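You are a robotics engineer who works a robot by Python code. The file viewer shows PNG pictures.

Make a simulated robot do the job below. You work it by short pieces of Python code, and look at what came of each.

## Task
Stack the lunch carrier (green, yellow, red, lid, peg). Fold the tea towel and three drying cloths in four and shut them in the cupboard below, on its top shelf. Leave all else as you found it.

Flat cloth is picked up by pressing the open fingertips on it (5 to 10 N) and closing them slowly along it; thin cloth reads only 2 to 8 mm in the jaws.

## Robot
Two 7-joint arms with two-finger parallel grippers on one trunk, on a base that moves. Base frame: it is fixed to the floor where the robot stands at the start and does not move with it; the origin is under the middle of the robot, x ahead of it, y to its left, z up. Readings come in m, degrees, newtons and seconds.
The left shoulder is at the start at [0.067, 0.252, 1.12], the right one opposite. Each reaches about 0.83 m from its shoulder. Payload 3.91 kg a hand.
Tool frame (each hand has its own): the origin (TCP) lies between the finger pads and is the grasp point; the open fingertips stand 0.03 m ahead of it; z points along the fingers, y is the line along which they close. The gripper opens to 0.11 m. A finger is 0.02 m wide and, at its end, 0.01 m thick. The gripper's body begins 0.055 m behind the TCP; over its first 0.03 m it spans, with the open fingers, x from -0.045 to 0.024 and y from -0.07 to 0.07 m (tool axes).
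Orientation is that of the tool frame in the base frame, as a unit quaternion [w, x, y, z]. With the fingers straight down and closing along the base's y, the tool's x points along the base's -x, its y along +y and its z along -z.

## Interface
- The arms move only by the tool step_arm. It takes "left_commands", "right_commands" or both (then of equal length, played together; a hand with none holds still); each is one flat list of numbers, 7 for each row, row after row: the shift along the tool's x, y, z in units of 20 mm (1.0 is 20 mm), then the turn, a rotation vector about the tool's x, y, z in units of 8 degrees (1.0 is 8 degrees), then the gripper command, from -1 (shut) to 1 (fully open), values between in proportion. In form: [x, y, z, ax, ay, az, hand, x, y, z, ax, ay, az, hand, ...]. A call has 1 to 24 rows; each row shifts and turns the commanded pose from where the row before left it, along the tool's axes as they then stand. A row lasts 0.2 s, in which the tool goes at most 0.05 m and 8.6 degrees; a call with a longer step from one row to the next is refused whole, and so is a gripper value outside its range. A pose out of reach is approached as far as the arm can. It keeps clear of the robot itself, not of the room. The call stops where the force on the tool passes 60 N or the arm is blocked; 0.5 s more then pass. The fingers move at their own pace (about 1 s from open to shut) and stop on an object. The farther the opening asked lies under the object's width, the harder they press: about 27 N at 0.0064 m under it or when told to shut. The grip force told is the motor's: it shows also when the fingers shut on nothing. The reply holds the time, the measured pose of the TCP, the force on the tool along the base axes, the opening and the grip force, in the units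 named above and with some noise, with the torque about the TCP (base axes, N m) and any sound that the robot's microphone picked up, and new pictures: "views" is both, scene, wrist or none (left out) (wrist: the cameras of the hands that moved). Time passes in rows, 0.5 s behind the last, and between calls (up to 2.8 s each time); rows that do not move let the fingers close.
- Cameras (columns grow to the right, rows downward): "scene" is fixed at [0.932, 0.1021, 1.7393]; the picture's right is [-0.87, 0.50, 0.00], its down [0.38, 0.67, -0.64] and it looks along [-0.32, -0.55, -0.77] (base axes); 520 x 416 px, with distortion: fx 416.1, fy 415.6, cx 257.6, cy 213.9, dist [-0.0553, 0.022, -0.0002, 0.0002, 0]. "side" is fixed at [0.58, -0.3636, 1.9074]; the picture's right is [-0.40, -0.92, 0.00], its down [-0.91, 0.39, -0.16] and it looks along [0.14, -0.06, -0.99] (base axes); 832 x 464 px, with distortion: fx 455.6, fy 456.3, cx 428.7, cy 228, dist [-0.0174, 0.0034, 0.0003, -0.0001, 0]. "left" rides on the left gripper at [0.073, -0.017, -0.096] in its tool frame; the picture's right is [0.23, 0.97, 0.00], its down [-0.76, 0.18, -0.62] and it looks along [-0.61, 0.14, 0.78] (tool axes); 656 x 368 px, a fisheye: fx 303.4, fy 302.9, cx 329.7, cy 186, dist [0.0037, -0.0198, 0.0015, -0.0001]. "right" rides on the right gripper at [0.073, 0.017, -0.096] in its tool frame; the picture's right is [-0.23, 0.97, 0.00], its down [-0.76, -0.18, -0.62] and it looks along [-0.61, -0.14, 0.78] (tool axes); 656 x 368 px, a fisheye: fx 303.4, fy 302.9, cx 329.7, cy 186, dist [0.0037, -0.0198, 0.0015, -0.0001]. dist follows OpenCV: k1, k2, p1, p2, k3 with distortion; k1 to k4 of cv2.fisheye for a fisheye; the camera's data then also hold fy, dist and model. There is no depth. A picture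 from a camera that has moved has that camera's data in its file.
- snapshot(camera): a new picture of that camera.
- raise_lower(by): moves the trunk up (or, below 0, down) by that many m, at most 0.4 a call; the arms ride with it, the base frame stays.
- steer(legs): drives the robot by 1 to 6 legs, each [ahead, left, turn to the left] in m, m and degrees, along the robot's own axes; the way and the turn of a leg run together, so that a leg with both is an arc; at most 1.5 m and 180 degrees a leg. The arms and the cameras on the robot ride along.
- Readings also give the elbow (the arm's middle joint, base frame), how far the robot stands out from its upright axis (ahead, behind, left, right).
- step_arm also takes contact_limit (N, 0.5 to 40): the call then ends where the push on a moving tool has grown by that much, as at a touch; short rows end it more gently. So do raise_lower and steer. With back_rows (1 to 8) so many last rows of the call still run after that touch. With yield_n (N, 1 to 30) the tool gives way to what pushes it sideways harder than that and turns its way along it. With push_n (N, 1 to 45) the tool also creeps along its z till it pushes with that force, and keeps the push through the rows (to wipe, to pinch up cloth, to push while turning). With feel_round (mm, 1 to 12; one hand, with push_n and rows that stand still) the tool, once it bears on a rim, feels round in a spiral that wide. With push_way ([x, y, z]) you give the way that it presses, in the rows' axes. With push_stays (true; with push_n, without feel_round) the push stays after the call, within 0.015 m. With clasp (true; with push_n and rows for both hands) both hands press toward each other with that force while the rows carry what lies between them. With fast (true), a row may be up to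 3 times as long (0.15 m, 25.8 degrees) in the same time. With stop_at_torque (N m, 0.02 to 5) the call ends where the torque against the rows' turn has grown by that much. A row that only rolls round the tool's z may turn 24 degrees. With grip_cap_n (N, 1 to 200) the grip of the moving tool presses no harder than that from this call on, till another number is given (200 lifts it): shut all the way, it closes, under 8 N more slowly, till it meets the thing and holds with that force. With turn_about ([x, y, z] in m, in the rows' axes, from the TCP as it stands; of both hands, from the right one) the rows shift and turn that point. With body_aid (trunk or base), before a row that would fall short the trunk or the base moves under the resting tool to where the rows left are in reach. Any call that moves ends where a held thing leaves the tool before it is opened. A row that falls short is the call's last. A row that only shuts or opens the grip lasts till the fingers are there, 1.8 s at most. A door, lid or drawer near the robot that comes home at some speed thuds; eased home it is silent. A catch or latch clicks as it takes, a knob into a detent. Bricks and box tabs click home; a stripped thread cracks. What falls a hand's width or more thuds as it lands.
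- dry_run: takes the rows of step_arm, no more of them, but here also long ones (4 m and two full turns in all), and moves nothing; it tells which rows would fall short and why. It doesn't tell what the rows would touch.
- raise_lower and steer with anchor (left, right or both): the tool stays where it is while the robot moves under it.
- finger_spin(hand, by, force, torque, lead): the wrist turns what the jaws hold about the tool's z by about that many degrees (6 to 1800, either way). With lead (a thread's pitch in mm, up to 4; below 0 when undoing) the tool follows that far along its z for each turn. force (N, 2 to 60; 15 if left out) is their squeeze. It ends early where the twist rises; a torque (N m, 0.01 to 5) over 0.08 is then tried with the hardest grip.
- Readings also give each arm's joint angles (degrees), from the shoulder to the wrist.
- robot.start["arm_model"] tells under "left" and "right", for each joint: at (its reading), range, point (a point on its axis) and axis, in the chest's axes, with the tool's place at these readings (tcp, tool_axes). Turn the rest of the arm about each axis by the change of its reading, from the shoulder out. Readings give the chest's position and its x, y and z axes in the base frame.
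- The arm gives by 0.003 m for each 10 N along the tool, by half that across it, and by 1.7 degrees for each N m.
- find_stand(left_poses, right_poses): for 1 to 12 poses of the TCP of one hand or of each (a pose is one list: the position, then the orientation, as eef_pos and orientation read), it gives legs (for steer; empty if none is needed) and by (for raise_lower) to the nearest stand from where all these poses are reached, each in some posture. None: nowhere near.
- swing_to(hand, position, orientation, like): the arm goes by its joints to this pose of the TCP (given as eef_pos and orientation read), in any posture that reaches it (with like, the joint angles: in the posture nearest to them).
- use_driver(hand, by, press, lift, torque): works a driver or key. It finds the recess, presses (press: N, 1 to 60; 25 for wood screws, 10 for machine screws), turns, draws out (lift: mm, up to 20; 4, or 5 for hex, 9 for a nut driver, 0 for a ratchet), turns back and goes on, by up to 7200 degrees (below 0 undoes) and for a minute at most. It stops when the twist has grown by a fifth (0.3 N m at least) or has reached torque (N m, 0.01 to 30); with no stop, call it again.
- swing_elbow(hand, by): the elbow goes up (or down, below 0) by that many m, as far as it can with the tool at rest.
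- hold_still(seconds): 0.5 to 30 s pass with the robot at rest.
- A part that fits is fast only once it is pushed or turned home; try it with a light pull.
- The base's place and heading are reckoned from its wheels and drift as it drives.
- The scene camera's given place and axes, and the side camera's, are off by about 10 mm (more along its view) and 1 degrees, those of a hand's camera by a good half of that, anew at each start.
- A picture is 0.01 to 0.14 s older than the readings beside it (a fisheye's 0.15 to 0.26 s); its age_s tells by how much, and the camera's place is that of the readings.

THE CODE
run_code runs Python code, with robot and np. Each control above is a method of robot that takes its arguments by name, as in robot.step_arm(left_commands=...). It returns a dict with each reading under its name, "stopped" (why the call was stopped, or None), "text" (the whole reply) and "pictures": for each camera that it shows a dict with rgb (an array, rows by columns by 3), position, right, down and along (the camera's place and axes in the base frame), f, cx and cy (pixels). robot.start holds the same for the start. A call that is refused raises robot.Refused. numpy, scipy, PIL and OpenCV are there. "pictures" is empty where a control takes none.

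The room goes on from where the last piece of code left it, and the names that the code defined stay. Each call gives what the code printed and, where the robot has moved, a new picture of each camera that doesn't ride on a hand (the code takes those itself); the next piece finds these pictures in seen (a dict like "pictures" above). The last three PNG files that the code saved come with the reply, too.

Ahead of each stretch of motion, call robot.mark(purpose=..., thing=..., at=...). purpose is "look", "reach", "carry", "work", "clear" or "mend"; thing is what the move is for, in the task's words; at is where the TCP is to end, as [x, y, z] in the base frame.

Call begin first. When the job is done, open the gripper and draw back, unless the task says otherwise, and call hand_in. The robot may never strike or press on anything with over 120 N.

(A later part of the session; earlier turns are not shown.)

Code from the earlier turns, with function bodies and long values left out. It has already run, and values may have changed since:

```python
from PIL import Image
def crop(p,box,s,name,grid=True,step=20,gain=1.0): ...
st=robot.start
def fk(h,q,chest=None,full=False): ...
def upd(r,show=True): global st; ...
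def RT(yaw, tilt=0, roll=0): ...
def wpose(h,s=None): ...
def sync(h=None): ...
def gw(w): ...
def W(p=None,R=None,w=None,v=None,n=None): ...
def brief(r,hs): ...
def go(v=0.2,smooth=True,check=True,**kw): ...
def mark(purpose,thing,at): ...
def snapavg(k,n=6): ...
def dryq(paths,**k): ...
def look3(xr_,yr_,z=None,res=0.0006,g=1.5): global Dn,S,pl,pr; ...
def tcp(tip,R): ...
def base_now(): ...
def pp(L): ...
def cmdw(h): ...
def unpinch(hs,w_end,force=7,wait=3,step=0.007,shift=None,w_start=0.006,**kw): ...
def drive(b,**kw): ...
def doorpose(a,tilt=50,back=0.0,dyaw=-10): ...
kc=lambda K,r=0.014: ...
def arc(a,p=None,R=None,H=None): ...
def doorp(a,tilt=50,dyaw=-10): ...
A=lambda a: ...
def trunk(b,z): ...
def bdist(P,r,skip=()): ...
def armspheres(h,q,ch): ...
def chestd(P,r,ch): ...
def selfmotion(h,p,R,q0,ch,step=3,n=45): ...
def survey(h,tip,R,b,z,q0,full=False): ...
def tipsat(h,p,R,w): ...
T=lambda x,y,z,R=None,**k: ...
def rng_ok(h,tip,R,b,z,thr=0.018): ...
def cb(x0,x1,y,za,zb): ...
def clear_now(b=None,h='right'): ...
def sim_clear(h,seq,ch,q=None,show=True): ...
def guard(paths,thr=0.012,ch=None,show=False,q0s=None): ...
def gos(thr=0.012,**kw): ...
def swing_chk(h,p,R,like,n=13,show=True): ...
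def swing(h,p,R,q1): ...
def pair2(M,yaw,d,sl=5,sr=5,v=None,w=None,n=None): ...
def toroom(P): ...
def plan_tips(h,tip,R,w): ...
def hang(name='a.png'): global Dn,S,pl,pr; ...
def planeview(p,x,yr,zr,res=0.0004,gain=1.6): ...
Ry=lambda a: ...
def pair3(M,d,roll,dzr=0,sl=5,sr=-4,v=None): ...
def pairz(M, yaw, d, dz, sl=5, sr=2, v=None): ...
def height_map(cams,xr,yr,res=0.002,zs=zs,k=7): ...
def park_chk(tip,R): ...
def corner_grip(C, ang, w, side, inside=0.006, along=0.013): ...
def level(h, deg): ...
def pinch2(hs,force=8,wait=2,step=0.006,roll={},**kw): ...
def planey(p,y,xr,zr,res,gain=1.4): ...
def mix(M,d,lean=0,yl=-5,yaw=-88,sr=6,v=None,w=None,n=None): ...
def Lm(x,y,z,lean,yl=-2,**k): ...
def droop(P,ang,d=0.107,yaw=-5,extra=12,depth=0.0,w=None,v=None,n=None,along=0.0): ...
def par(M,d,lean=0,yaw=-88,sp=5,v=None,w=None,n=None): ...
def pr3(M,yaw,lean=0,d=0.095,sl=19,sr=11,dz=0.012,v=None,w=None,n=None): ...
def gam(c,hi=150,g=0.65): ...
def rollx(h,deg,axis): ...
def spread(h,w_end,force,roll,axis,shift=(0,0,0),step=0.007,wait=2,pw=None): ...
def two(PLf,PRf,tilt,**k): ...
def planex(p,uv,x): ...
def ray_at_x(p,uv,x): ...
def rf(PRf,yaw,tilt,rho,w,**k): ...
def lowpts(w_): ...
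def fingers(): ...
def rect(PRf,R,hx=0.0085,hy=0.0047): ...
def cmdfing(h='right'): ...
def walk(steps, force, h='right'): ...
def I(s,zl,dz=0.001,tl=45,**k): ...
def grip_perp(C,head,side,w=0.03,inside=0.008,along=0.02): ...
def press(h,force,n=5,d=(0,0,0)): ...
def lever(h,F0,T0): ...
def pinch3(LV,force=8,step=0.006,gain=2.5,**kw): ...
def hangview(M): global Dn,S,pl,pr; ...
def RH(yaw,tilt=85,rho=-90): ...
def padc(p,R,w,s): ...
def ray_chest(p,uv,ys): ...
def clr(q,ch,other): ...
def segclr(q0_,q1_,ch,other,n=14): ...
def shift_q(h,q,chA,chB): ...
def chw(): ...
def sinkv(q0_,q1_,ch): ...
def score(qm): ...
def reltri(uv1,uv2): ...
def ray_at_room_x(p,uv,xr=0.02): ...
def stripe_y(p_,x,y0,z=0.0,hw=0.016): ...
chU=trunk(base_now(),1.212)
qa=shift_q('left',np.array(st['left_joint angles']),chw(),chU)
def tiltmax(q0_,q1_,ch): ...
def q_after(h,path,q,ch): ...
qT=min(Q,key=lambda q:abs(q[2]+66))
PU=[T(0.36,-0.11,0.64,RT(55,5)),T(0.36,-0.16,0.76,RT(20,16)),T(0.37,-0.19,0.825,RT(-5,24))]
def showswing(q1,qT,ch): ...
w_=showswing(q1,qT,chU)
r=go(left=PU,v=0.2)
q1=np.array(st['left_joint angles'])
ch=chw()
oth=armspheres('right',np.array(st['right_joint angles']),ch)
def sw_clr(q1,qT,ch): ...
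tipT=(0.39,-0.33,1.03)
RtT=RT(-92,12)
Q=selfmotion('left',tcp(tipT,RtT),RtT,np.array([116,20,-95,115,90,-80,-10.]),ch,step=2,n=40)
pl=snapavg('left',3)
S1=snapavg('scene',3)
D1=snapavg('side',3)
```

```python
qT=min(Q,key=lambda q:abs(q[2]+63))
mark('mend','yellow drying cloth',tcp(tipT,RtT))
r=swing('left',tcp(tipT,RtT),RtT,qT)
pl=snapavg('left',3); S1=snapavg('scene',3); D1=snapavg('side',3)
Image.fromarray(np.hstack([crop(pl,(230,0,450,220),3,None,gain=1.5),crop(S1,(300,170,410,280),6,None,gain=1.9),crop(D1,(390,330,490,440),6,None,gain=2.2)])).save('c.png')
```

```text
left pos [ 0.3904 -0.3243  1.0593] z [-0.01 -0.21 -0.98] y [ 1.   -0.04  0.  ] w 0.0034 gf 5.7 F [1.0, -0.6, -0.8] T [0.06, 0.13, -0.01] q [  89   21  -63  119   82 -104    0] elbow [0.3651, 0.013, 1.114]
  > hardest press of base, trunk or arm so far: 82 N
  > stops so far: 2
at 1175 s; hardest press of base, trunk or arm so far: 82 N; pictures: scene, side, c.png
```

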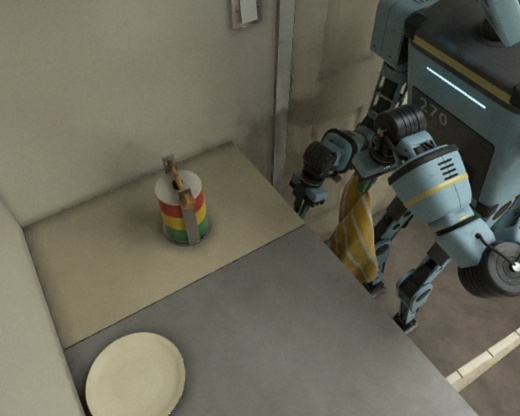

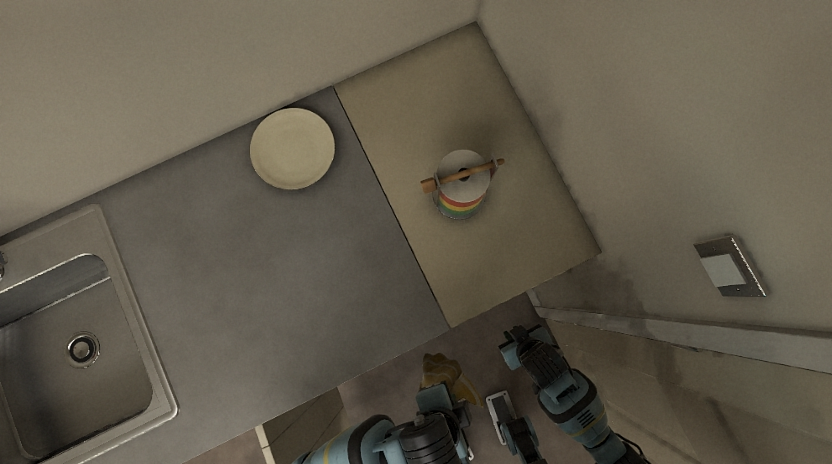

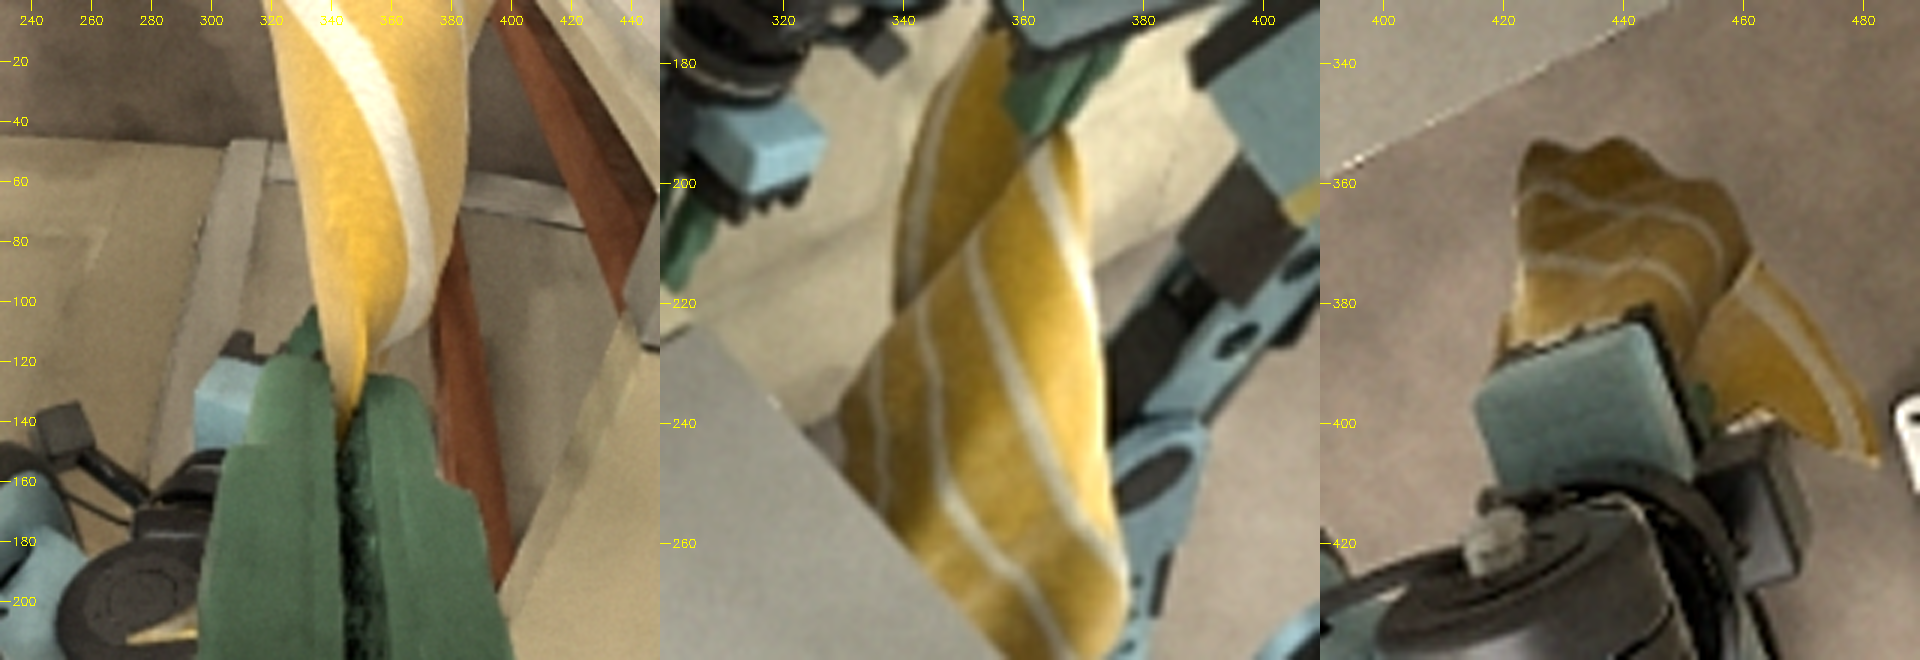

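```python
b1=(-0.02,-0.175,4.5); qa=np.array(st['left_joint angles']); qr=np.array(st['right_joint angles']); b0=base_now()
for t in (0.5,1):
    ch=trunk(b0+(np.array(b1)-b0)*t,1.212); print('L %.3f %s'%bdist(*armspheres('left',qa,ch)),'R %.3f %s'%bdist(*armspheres('right',qr,ch)))
mark('mend','yellow drying cloth',fk('left',qa,trunk(b1,1.212))[0])
r=drive(b1); assert 'leant' not in r['text'] and not r['stopped']; brief(r,['left','right'])
ch=chw()
def showswing_h(h,q1,qT,ch,n=9):
    wst=9
    for t in np.linspace(0,1,n):
        q=q1+(qT-q1)*t; P_,r_=armspheres(h,q,ch); p_,R_=fk(h,q,ch); d_=bdist(np.vstack([P_,p_+0.02*R_[:,2]]),np.append(r_,0.035)); wst=min(wst,d_[0])
        print('  %.2f'%t,p_.round(2),R_[:,2].round(2),'elbow',P_[4].round(2),'%.3f %s'%d_)
    return wst
for tipR in ((0.35,-0.33,1.05),):
    RtR=RT(95,12); QR=selfmotion('right',tcp(tipR,RtR),RtR,np.array([114,30,-90,105,100,-85,-18.]),ch,step=2,n=30)
    qTR=min(QR,key=lambda q:abs(q[2]+72)); print(qTR.round()); showswing_h('right',np.array(st['right_joint angles']),qTR,ch)
```

```text
L 0.169 door4 R 0.073 counter14
L 0.183 door4 R 0.081 counter14
stopped None base [-0.0153 -0.1727  4.7303]
  > hardest press of base, trunk or arm so far: 82 N
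  > stops so far: 2
left pos [ 0.3478 -0.1157  1.0591] z [ 0.01 -0.21 -0.98] y [ 1.    0.04 -0.  ] w 0.0034 gf 5.4 F [0.5, -0.8, -1.1] T [0.07, 0.08, 0.02] q [  88   21  -63  119   82 -104    0] elbow [0.2979, 0.2199, 1.1139]
right pos [ 0.3898 -0.3153  0.7698] z [ 0.26  0.05 -0.96] y [-0.16  0.99  0.  ] w 0.0167 gf 0.0 F [-0.8, -1.6, -1.2] T [0.22, -0.13, 0.07] q [ 16   2 -15 114  -1 -96  10] elbow [0.0581, -0.406, 0.8752]
  > hardest press of base, trunk or arm so far: 82 N
  > stops so far: 2
[103.  57. -72. 132. 100. -90. -15.]
  0.00 [ 0.39 -0.31  0.77] [ 0.26  0.05 -0.97] elbow [ 0.06 -0.42  0.87] 0.070 counter14
  0.12 [ 0.44 -0.27  0.84] [ 0.37  0.2  -0.91] elbow [ 0.12 -0.46  0.89] 0.020 counter14
  0.25 [ 0.46 -0.24  0.9 ] [ 0.4   0.32 -0.86] elbow [ 0.18 -0.49  0.91] -0.012 counter15
  0.38 [ 0.45 -0.23  0.95] [ 0.38  0.39 -0.84] elbow [ 0.23 -0.52  0.95] 0.001 counter15
  0.50 [ 0.44 -0.23  0.99] [ 0.32  0.41 -0.86] elbow [ 0.27 -0.55  1.  ] 0.038 counter15
  0.62 [ 0.42 -0.24  1.01] [ 0.25  0.38 -0.89] elbow [ 0.29 -0.58  1.05] 0.070 counter15
  0.75 [ 0.4  -0.27  1.04] [ 0.17  0.32 -0.93] elbow [ 0.3  -0.61  1.1 ] 0.085 wall4
  0.88 [ 0.38 -0.3   1.06] [ 0.08  0.25 -0.96] elbow [ 0.29 -0.64  1.16] 0.057 wall4
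  1.00 [ 0.35 -0.34  1.08] [-0.02  0.21 -0.98] elbow [ 0.27 -0.67  1.2 ] 0.030 wall4
at 1178 s; hardest press of base, trunk or arm so far: 82 N; pictures: scene, side
```

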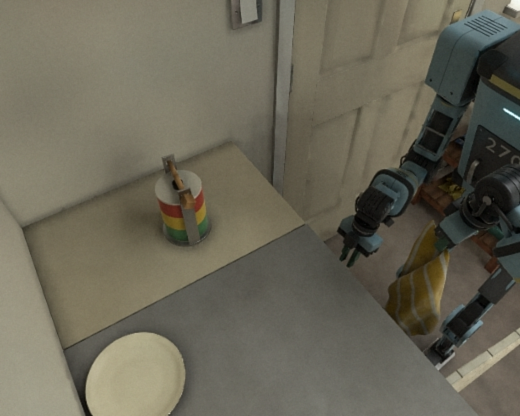

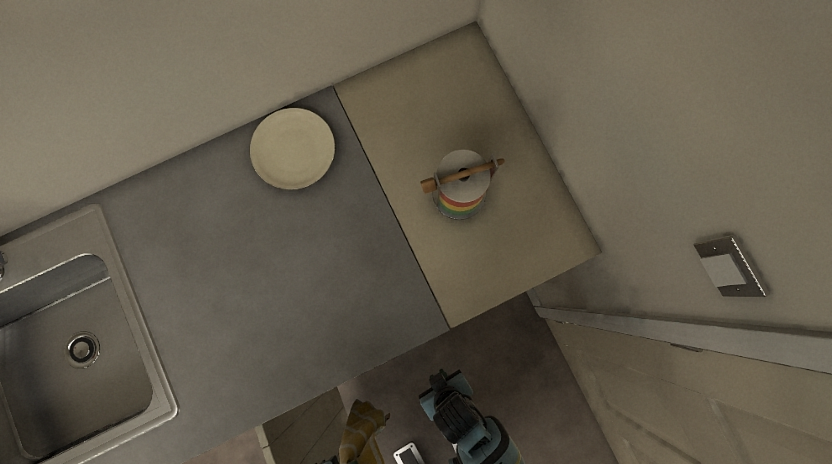

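```python
PRu=[T(0.395,-0.335,0.86,RT(15,40)),T(0.42,-0.345,0.96,RT(25,55)),T(0.455,-0.35,1.03,RT(35,55))]
print(guard({'right':PRu},None,ch=chw(),show=True)); print(dryq({'right':PRu}))
qe=q_after('right',PRu,np.array(st['right_joint angles']),chw()); chW=trunk((0.178,-0.158,4.5),1.212)
print(bdist(*armspheres('right',qe,chW)),fk('right',qe,chW)[0].round(2),armspheres('right',qe,chW)[0][4].round(2))
PRu=[T(0.395,-0.335,0.86,RT(15,40)),T(0.42,-0.335,0.96,RT(35,45)),T(0.43,-0.32,1.04,RT(70,25))]
print(guard({'right':PRu},None,ch=chw(),show=True)); print(dryq({'right':PRu}))
Image.fromarray(np.hstack([crop(seen['scene'],(370,210,480,350),5,None,gain=1.9),crop(seen['side'],(320,364,420,464),7,None,gain=2.2)])).save('c.png')
```

```text
right 0 [ 0.376 -0.34   0.883] min 0.082 counter14 [  6   9 -12 139   3 -84   6] elbow [ 0.01 -0.47  0.88] err 0.000
   right 1 [ 0.398 -0.355  0.977] min 0.118 counter14 [ 12  21  -4 142  24 -76   3] elbow [ 0.05 -0.54  0.89] err 0.021
   right 2 [ 0.435 -0.364  1.047] min 0.125 wall4 [ 28  29   0 141  44 -87   5] elbow [ 0.14 -0.58  0.93] err 0.000
(np.float64(0.0824683883966279), 'right0counter14')
right hand would fall short: row 7, 8 (row 7: joint 4 at its end ; short by 0.01 m and 2.0 degrees; another posture of the arm reaches the last pose)
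(np.float64(0.059055269431329833), 'carrier14') [ 0.63 -0.35  1.04] [ 0.33 -0.59  0.94]
   right 0 [ 0.376 -0.34   0.883] min 0.082 counter14 [  6   9 -12 139   3 -84   6] elbow [ 0.01 -0.47  0.88] err 0.000
   right 1 [ 0.403 -0.347  0.981] min 0.116 counter14 [ 21  17  -2 142  33 -96  -4] elbow [ 0.1  -0.51  0.89] err 0.000
   right 2 [ 0.426 -0.332  1.067] min 0.099 wall4 [  62   38  -24  124   76 -109   -5] elbow [ 0.27 -0.6   1.03] err 0.000
(np.float64(0.0824683883966279), 'right0counter14')
every row is in reach
at 1181 s; hardest press of base, trunk or arm so far: 82 N; pictures: scene, side, c.png
```

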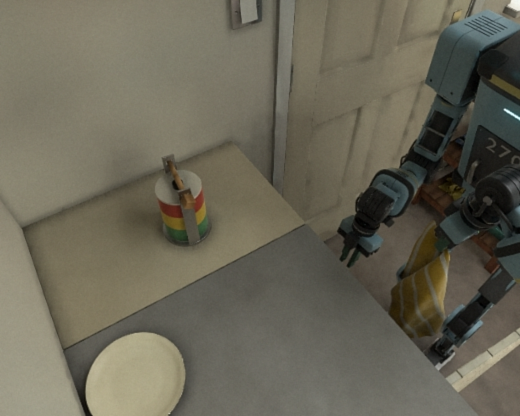

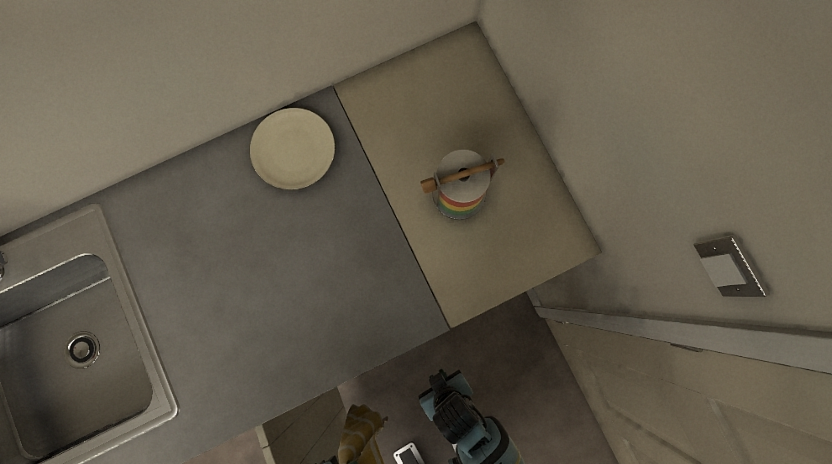

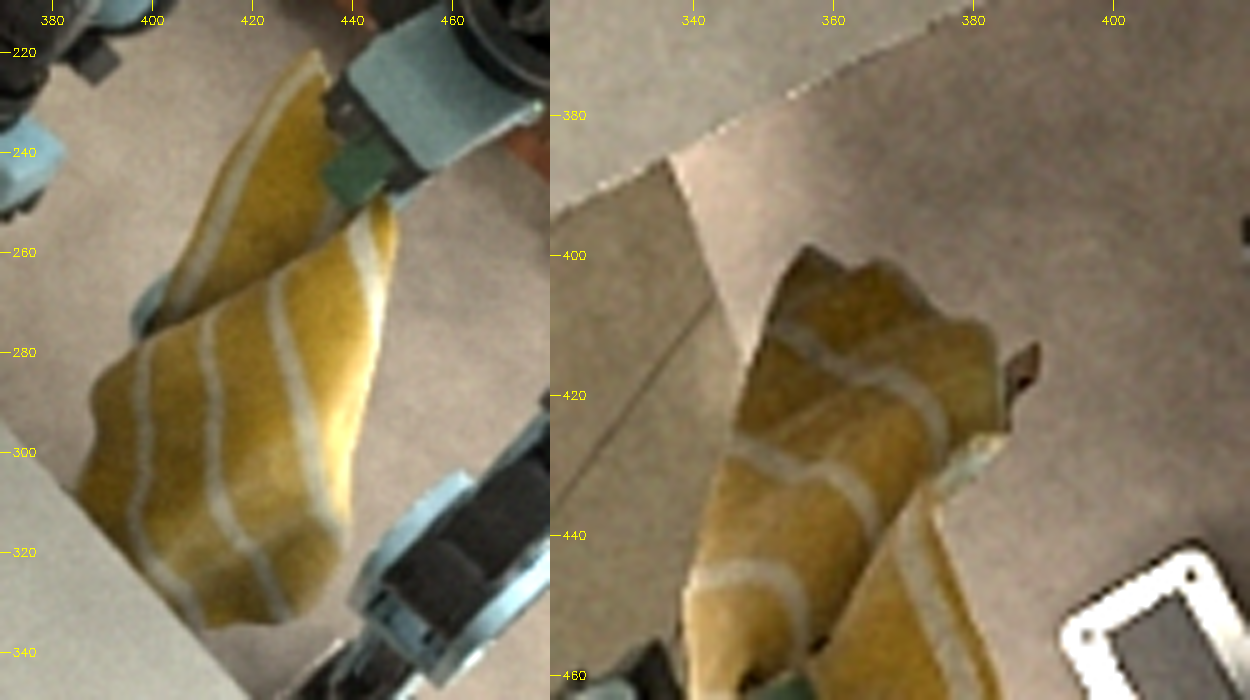

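```python
PRu=[T(0.40,-0.335,0.86,RT(15,38)),T(0.425,-0.335,0.96,RT(40,40)),T(0.42,-0.31,1.04,RT(80,22))]
print(guard({'right':PRu},0.04,ch=chw(),show=True)); print(dryq({'right':PRu}))
mark('mend','yellow drying cloth',PRu[-1]['p'])
r=go(right=PRu,v=0.18); assert 'leant' not in r['text'] and not r['stopped']
pr=snapavg('right',3); pl=snapavg('left',3); S1=snapavg('scene',3); D1=snapavg('side',3)
Image.fromarray(np.vstack([crop(pr,(0,0,656,300),2,None,step=50,gain=1.4),crop(pl,(0,0,656,300),2,None,step=50,gain=1.4)])).save('a.png')
Image.fromarray(np.hstack([crop(S1,(370,210,480,350),5,None,gain=1.9),crop(D1,(320,364,420,464),7,None,gain=2.2)])).save('c.png')
```

```text
right 0 [ 0.382 -0.34   0.884] min 0.080 counter14 [  8   9 -11 138   3 -88   6] elbow [ 0.02 -0.47  0.88] err 0.000
   right 1 [ 0.41  -0.347  0.983] min 0.108 counter14 [  27   17   -2  139   37 -104   -7] elbow [ 0.13 -0.51  0.9 ] err 0.000
   right 2 [ 0.418 -0.321  1.068] min 0.119 wall4 [  64   34  -25  122   77 -114  -13] elbow [ 0.28 -0.58  1.03] err 0.000
(np.float64(0.07965242366213415), 'right0counter14')
every row is in reach
right pos [ 0.4186 -0.3204  1.0681] z [ 0.06  0.37 -0.93] y [-0.99  0.17 -0.  ] w 0.0167 gf 0.1 F [-0.9, -0.2, -0.7] T [0.06, -0.12, -0.02] q [  66   37  -29  122   80 -111  -12] elbow [0.2801, -0.572, 1.0472]
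  > right joints allow a turn about the tool's z of: [180.0, -160.0]
  > hardest press of base, trunk or arm so far: 82 N
  > stops so far: 2
at 1186 s; hardest press of base, trunk or arm so far: 82 N; pictures: scene, side, a.png, c.png
```

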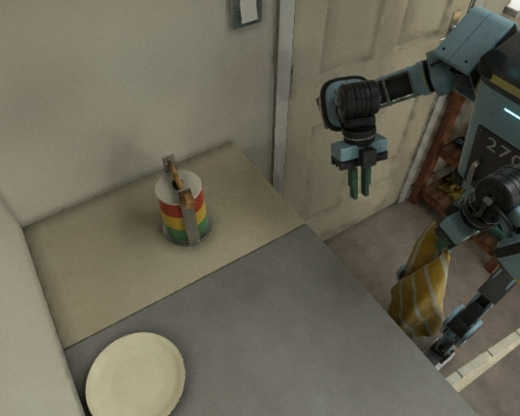

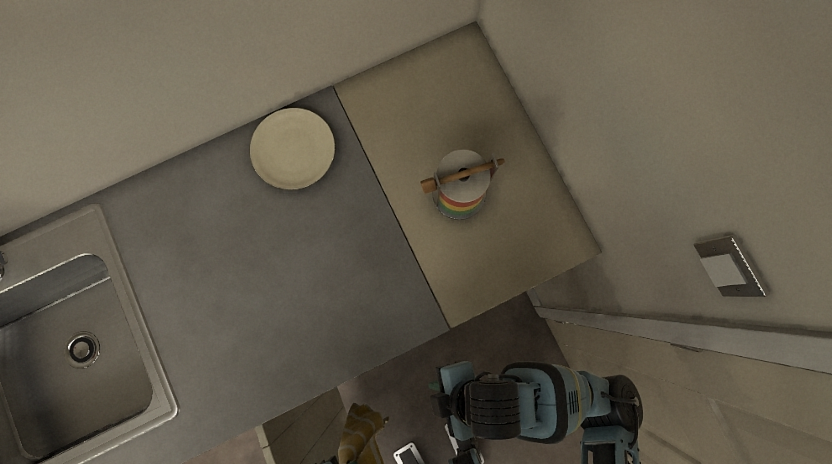

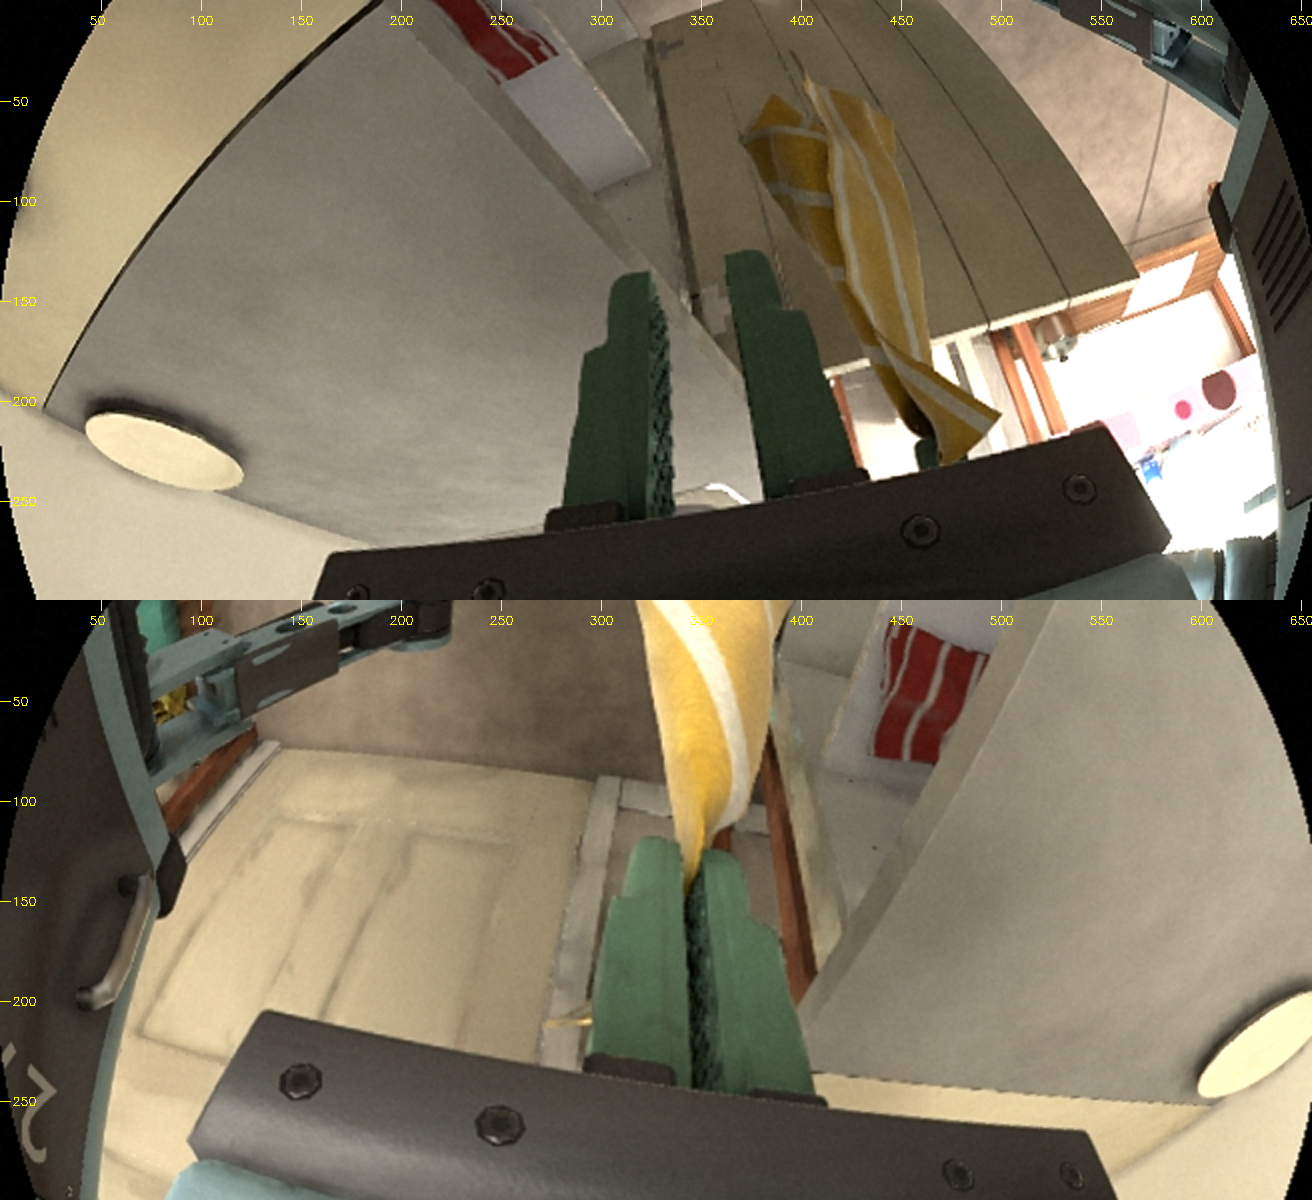

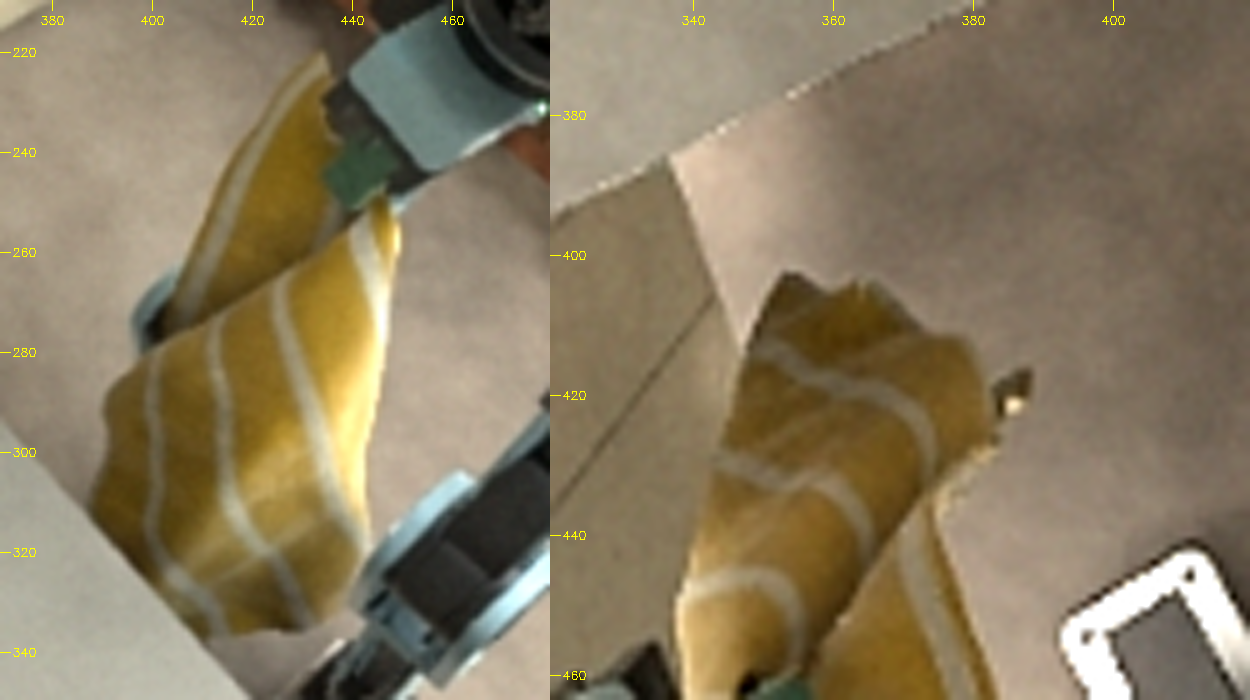

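```python
bW_=(0.178,-0.158,4.5)
PLa=[T(0.39,-0.115,1.03,RT(-135,2)),T(0.43,-0.115,1.01,RT(-178,-10))]
print(guard({'left':PLa},None,ch=chw(),show=True)); print(dryq({'left':PLa}))
qe=q_after('left',PLa,np.array(st['left_joint angles']),chw()); chW=trunk(bW_,1.212)
PLb=[T(0.70,-0.10,0.975,RT(-178,-20)),T(0.80,-0.10,0.94,RT(-178,-28))]
print(guard({'left':PLb},None,ch=chW,show=True,q0s={'left':qe}))
print(bdist(*armspheres('right',np.array(st['right_joint angles']),chW)))
```

```text
left 0 [ 0.391 -0.114  1.06 ] min 0.200 door4 [  96   16  -69  105   84 -108  -53] elbow [0.32 0.17 1.15] err 0.000
   left 1 [ 0.425 -0.115  1.04 ] min 0.186 counter14 [  99   17  -77  106   74 -101  -98] elbow [0.32 0.18 1.16] err 0.000
(np.float64(0.1856940813149691), 'left1counter14')
every row is in reach
   left 0 [ 0.69  -0.1    1.003] min 0.129 counter14 [  98   16  -80   97   60  -93 -105] elbow [0.52 0.18 1.15] err 0.000
   left 1 [ 0.786 -0.1    0.966] min 0.086 counter14 [  96   10  -83   77   51  -79 -115] elbow [0.52 0.15 1.13] err 0.000
(np.float64(0.08642873661471265), 'left1counter14')
(np.float64(0.06526372294087682), 'counter4')
at 1186 s; hardest press of base, trunk or arm so far: 82 N; pictures: scene, side
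```

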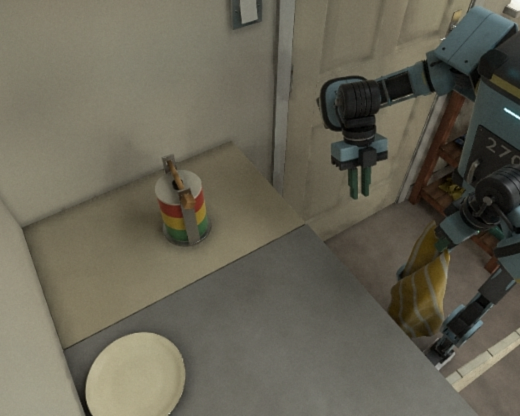

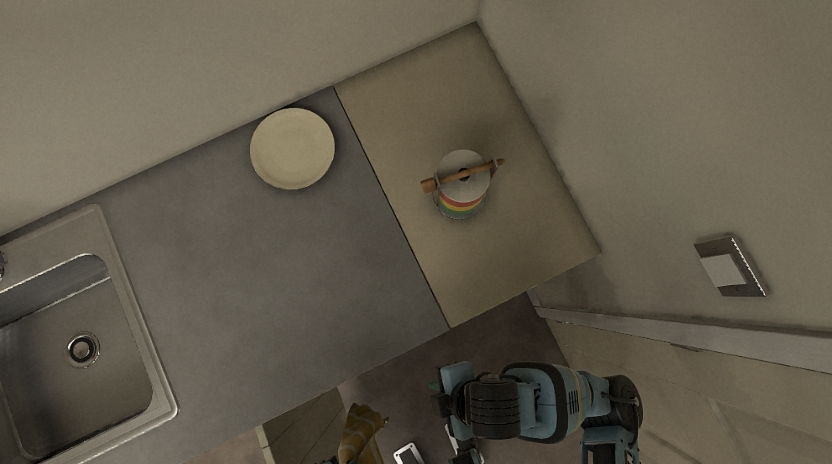

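```python
PLa=[T(0.39,-0.115,1.06,RT(-135,2)),T(0.43,-0.115,1.085,RT(-178,-14))]
PLb=[T(0.71,-0.10,1.02,RT(-178,-22)),T(0.82,-0.10,0.945,RT(-178,-28))]
mark('mend','yellow drying cloth',PLb[-1]['p'])
r=go(left=PLa,v=0.15); assert 'leant' not in r['text'] and not r['stopped']
r=drive(bW_); assert 'leant' not in r['text'] and not r['stopped']; brief(r,['left'])
print(guard({'left':PLb},0.03,ch=chw(),show=True))
r=go(left=PLb,v=0.15)
look3((0.40,0.92),(-0.36,0.16),res=0.0008)
```

```text
left pos [ 0.423  -0.114   1.1139] z [ 0.24  0.01 -0.97] y [ 0.04 -1.    0.  ] w 0.0034 gf 5.3 F [0.8, 0.1, 0.1] T [-0.02, 0.14, 0.01] q [115  18 -82 107  85 -97 -95] elbow [0.3171, 0.203, 1.2479]
  > left joints allow a turn about the tool's z of: [70.0, -270.0]
  > hardest press of base, trunk or arm so far: 82 N
  > stops so far: 2
stopped None base [ 0.1834 -0.1576  4.5303]
  > hardest press of base, trunk or arm so far: 82 N
  > stops so far: 2
left pos [ 0.6199 -0.0972  1.1142] z [ 0.24  0.01 -0.97] y [ 0.04 -1.    0.  ] w 0.0034 gf 5.7 F [0.6, 0.3, 0.2] T [-0.04, 0.11, 0.02] q [115  18 -82 107  85 -97 -95] elbow [0.5141, 0.2199, 1.2478]
  > hardest press of base, trunk or arm so far: 82 N
  > stops so far: 2
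   left 0 [ 0.699 -0.1    1.048] min 0.172 counter14 [ 109   16  -89   97   70  -87 -102] elbow [0.52 0.19 1.21] err 0.000
   left 1 [ 0.806 -0.1    0.971] min 0.091 counter14 [ 102    8  -93   71   60  -71 -114] elbow [0.53 0.14 1.17] err 0.000
(np.float64(0.09142602424204652), 'left1counter14')
left pos [ 0.8065 -0.101   0.9711] z [ 0.47  0.02 -0.88] y [ 0.03 -1.   -0.  ] w 0.0034 gf 5.4 F [0.8, 0.3, 1.3] T [-0.06, 0.2, 0.02] q [ 102    7  -93   70   60  -71 -114] elbow [0.528, 0.1589, 1.1709]
  > left joints allow a turn about the tool's z of: [60.0, -320.0]
  > hardest press of base, trunk or arm so far: 82 N
  > stops so far: 2
at 1195 s; hardest press of base, trunk or arm so far: 82 N; pictures: scene, side, a.png, b.png
```

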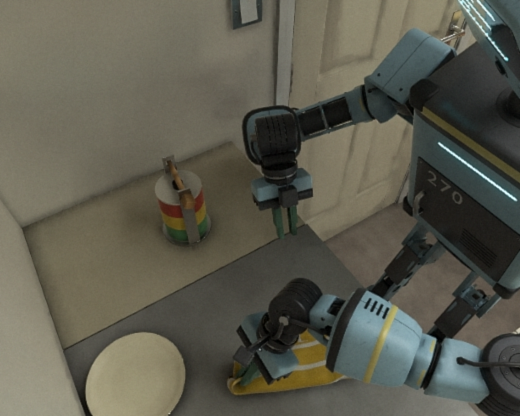

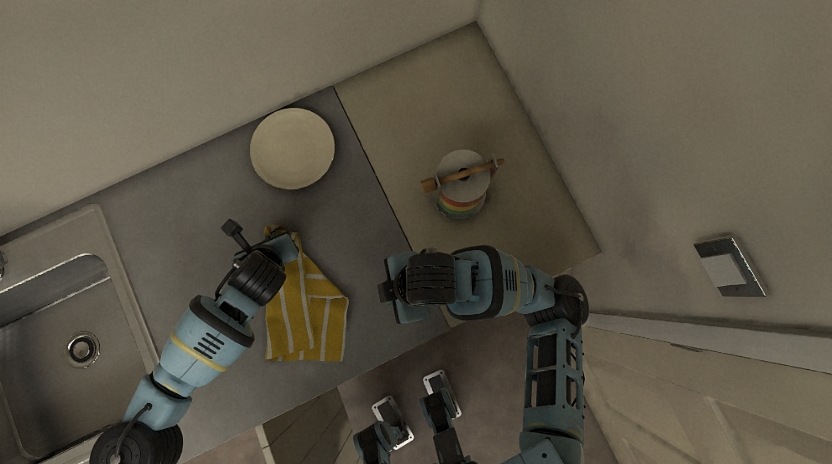

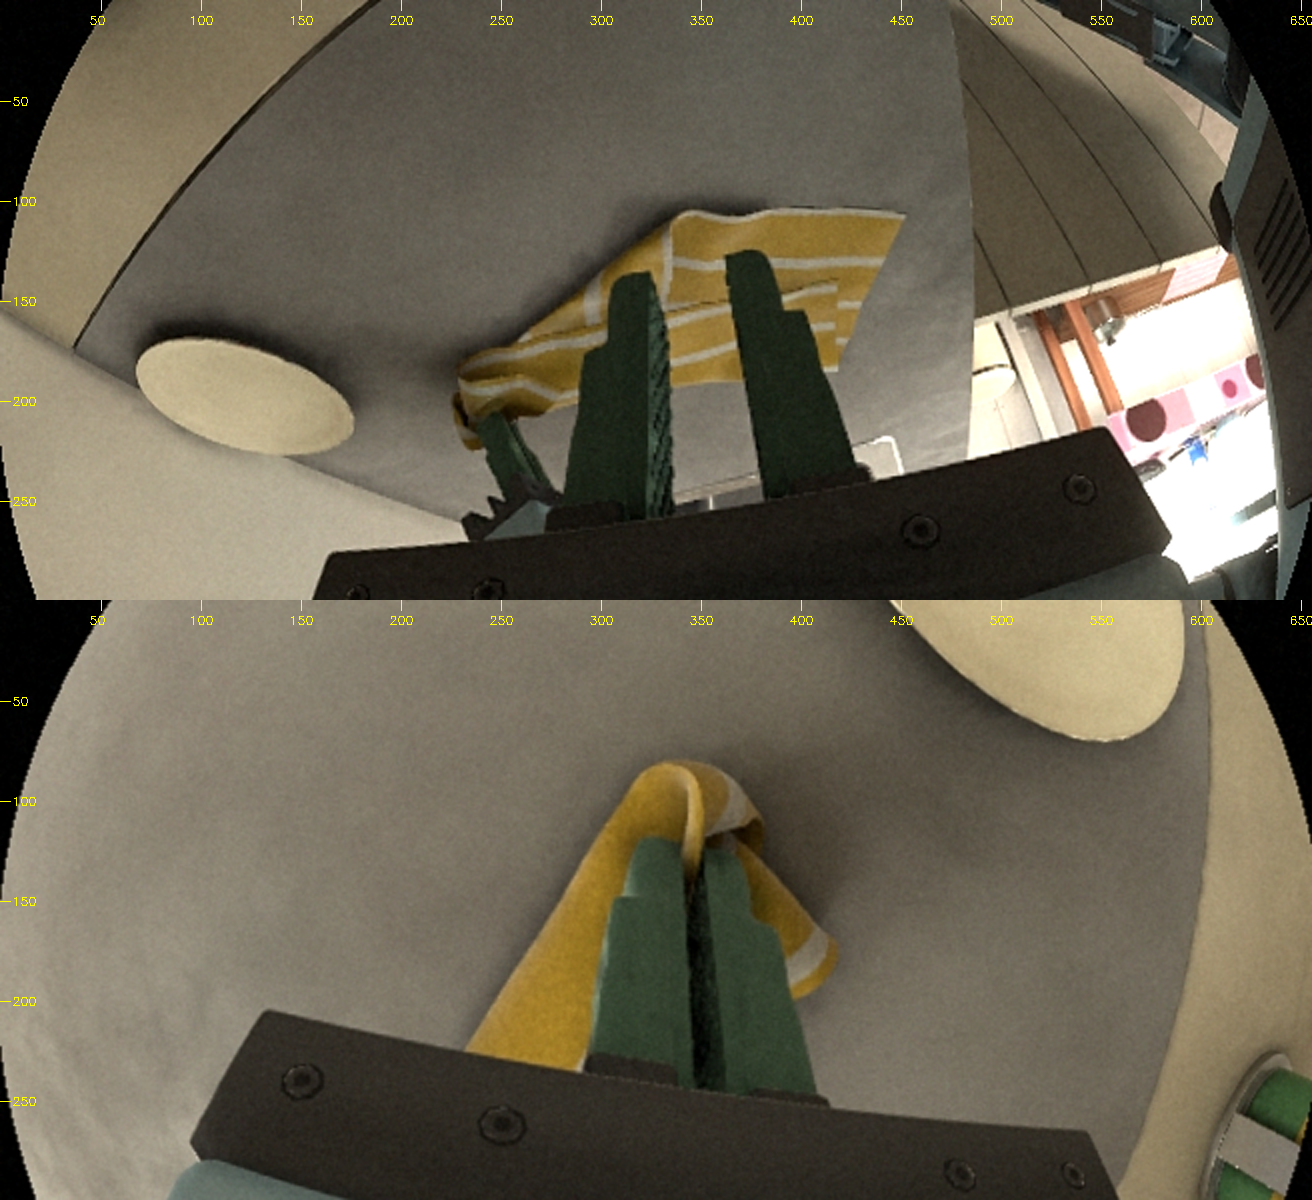

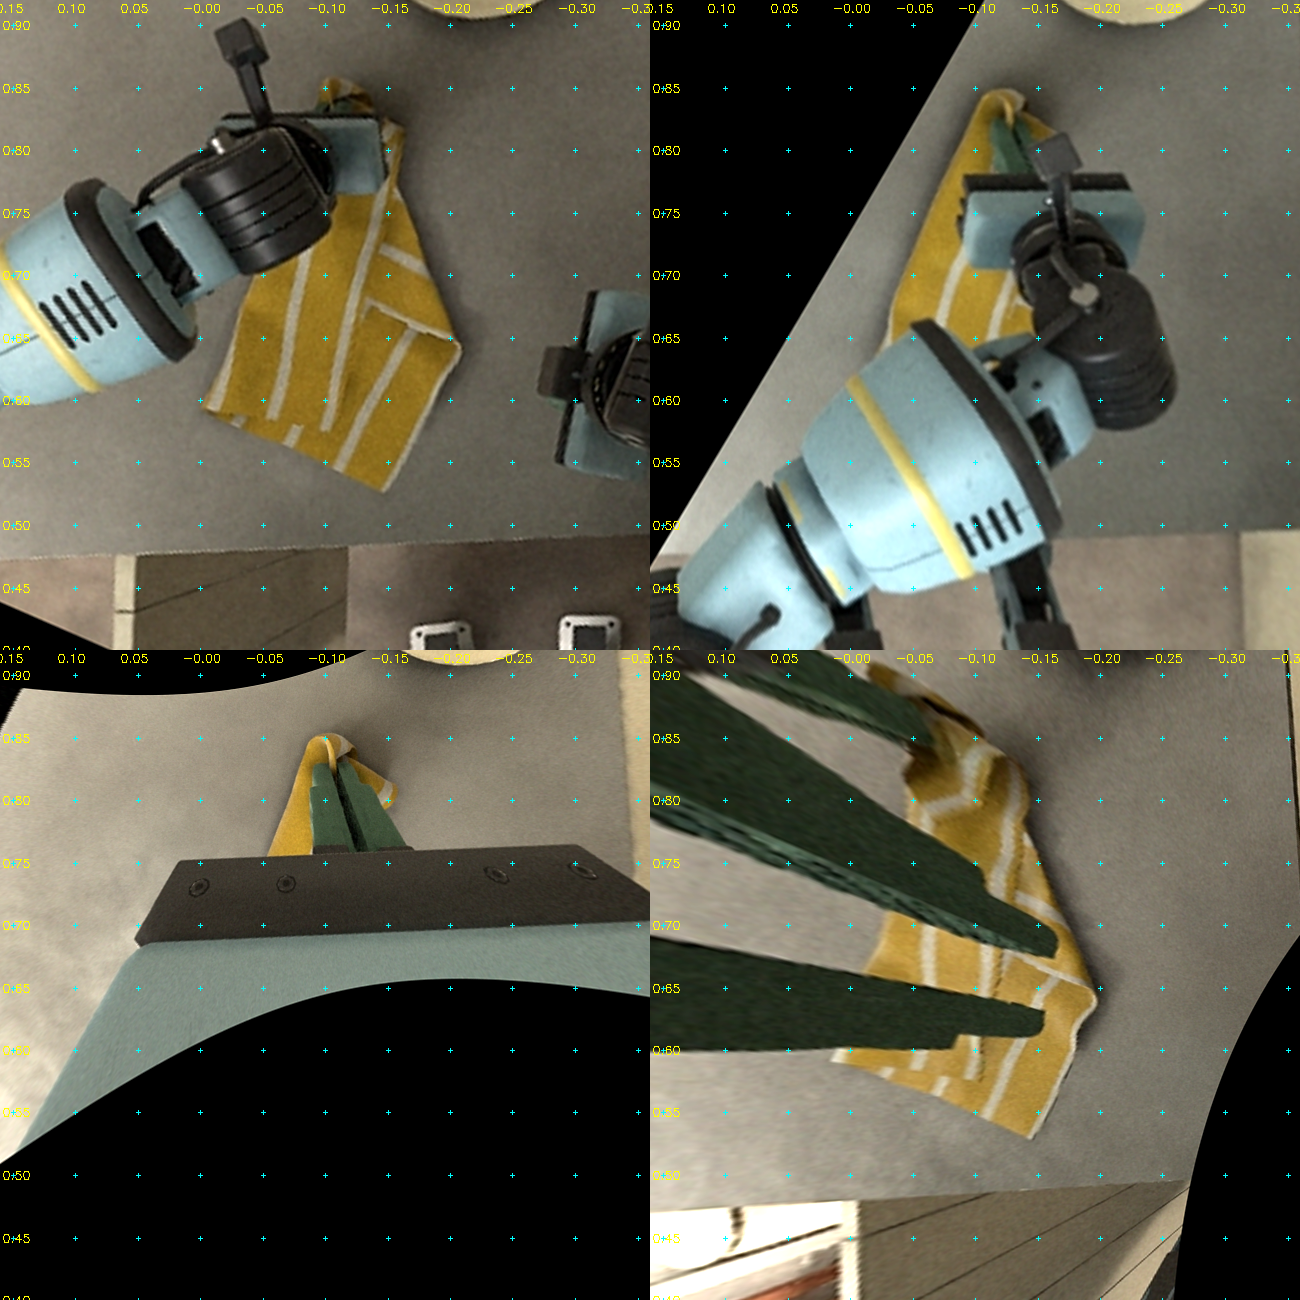

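```python
RLp=RT(-104,22); RRp=RT(80,22)
PLc=[T(0.825,-0.10,0.93,RT(-178,-28),w=0.028,n=3),T(0.815,-0.09,0.99,RT(-165,-12)),T(0.72,-0.07,1.0,RT(-130,12)),T(0.645,-0.075,0.975,RLp)]
PRc=[W(*wpose('right')),W(*wpose('right')),T(0.61,-0.25,1.0,RRp),T(0.607,-0.18,0.965,RRp)]
print(guard({'left':PLc,'right':PRc},0.03,ch=chw(),show=True)); print(dryq({'left':PLc,'right':PRc}))
mark('mend','yellow drying cloth',PLc[-1]['p'])
r=go(left=PLc,right=PRc,v=0.18)
look3((0.46,0.92),(-0.32,0.14),res=0.0007)
```

```text
left 0 [ 0.811 -0.1    0.956] min 0.076 counter13 [ 101    7  -94   68   59  -70 -115] elbow [0.53 0.14 1.16] err 0.000
   left 1 [ 0.809 -0.092  1.019] min 0.113 counter14 [ 106    0  -87   51   76  -86 -119] elbow [0.54 0.1  1.2 ] err 0.000
   left 2 [ 0.724 -0.065  1.029] min 0.155 counter14 [101  13 -77  68  91 -96 -80] elbow [0.53 0.17 1.18] err 0.000
   left 3 [ 0.648 -0.064  1.003] min 0.133 counter12 [ 92  28 -73  96  92 -84 -43] elbow [0.49 0.25 1.13] err 0.000
   right 0 [ 0.617 -0.304  1.068] min 0.070 counter4 [  66   37  -29  122   80 -110  -12] elbow [ 0.48 -0.57  1.05] err 0.000
   right 1 [ 0.617 -0.304  1.068] min 0.070 counter4 [  66   37  -29  122   80 -110  -12] elbow [ 0.48 -0.57  1.05] err 0.000
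   right 2 [ 0.608 -0.261  1.028] min 0.047 counter4 [  63   33  -35  123   72 -107   -9] elbow [ 0.48 -0.55  1.02] err 0.000
   right 3 [ 0.605 -0.191  0.993] min 0.027 counter4 [  63   24  -44  119   62 -104   -6] elbow [ 0.49 -0.5   1.  ] err 0.000
Traceback (most recent call last):
  File "code447", line 4, in <module>
    print(guard({'left':PLc,'right':PRc},0.03,ch=chw(),show=True)); print(dryq({'left':PLc,'right':PRc}))
          ~~~~~^^^^^^^^^^^^^^^^^^^^^^^^^^^^^^^^^^^^^^^^^^^^^^^^^^
  File "code130", line 14, in guard
    if thr is not None and worst[0]<thr: raise RuntimeError('clearance %.3f %s'%worst)
                                         ^^^^^^^^^^^^^^^^^^^^^^^^^^^^^^^^^^^^^^^^^^^^^
RuntimeError: clearance 0.027 right3counter4
at 1195 s; hardest press of base, trunk or arm so far: 82 N; pictures: none, as the robot has not moved
```

```python
tipR=(0.607,-0.185,0.965)
QR=selfmotion('right',tcp(tipR,RRp),RRp,np.array([100,25,-85,110,95,-75,-10.]),chw(),step=2,n=30); qTR=min(QR,key=lambda q:abs(q[2]+85)); print(qTR.round())
assert showswing_h('right',np.array(st['right_joint angles']),qTR,chw(),5)>0.03
print(guard({'left':PLc},0.03,ch=chw()))
mark('mend','yellow drying cloth',PLc[-1]['p'])
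r=go(left=PLc,v=0.18)
D0=snapavg('side',2)
mark('mend','yellow drying cloth',tcp(tipR,RRp))
r=swing('right',tcp(tipR,RRp),RRp,qTR)
look3((0.46,0.92),(-0.32,0.14),res=0.0007)
```

```text
[ 97.  39. -85. 119.  80. -71.   4.]
  0.00 [ 0.62 -0.3   1.07] [ 0.06  0.37 -0.93] elbow [ 0.48 -0.57  1.05] 0.071 counter4
  0.25 [ 0.62 -0.26  1.06] [ 0.07  0.38 -0.92] elbow [ 0.5  -0.57  1.07] 0.079 carrier7
  0.50 [ 0.61 -0.22  1.04] [ 0.07  0.39 -0.92] elbow [ 0.52 -0.57  1.1 ] 0.081 carrier7
  0.75 [ 0.61 -0.2   1.02] [ 0.06  0.38 -0.92] elbow [ 0.53 -0.57  1.13] 0.059 counter15
  1.00 [ 0.61 -0.2   0.99] [ 0.07  0.37 -0.93] elbow [ 0.53 -0.57  1.16] 0.031 counter15
(np.float64(0.07642766544494331), 'left0counter13')
left pos [ 0.648  -0.0645  1.0023] z [-0.09 -0.36 -0.93] y [ 0.97 -0.24  0.  ] w 0.0286 gf 0.1 F [0.3, -1.2, -1.0] T [0.1, 0.06, 0.0] q [ 92  28 -73  96  91 -84 -43] elbow [0.483, 0.2721, 1.1291]
  > left joints allow a turn about the tool's z of: [120.0, -210.0]
  > hardest press of base, trunk or arm so far: 82 N
  > stops so far: 2
right pos [ 0.6049 -0.1967  0.9928] z [ 0.07  0.37 -0.93] y [-0.98  0.17 -0.  ] w 0.0167 gf 0.0 F [-1.0, -0.1, -0.3] T [0.04, -0.13, -0.02] q [ 96  39 -83 120  80 -72   4] elbow [0.5288, -0.5491, 1.1521]
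  > hardest press of base, trunk or arm so far: 82 N
  > stops so far: 2
at 1201 s; hardest press of base, trunk or arm so far: 82 N; pictures: scene, side, a.png, b.png
```

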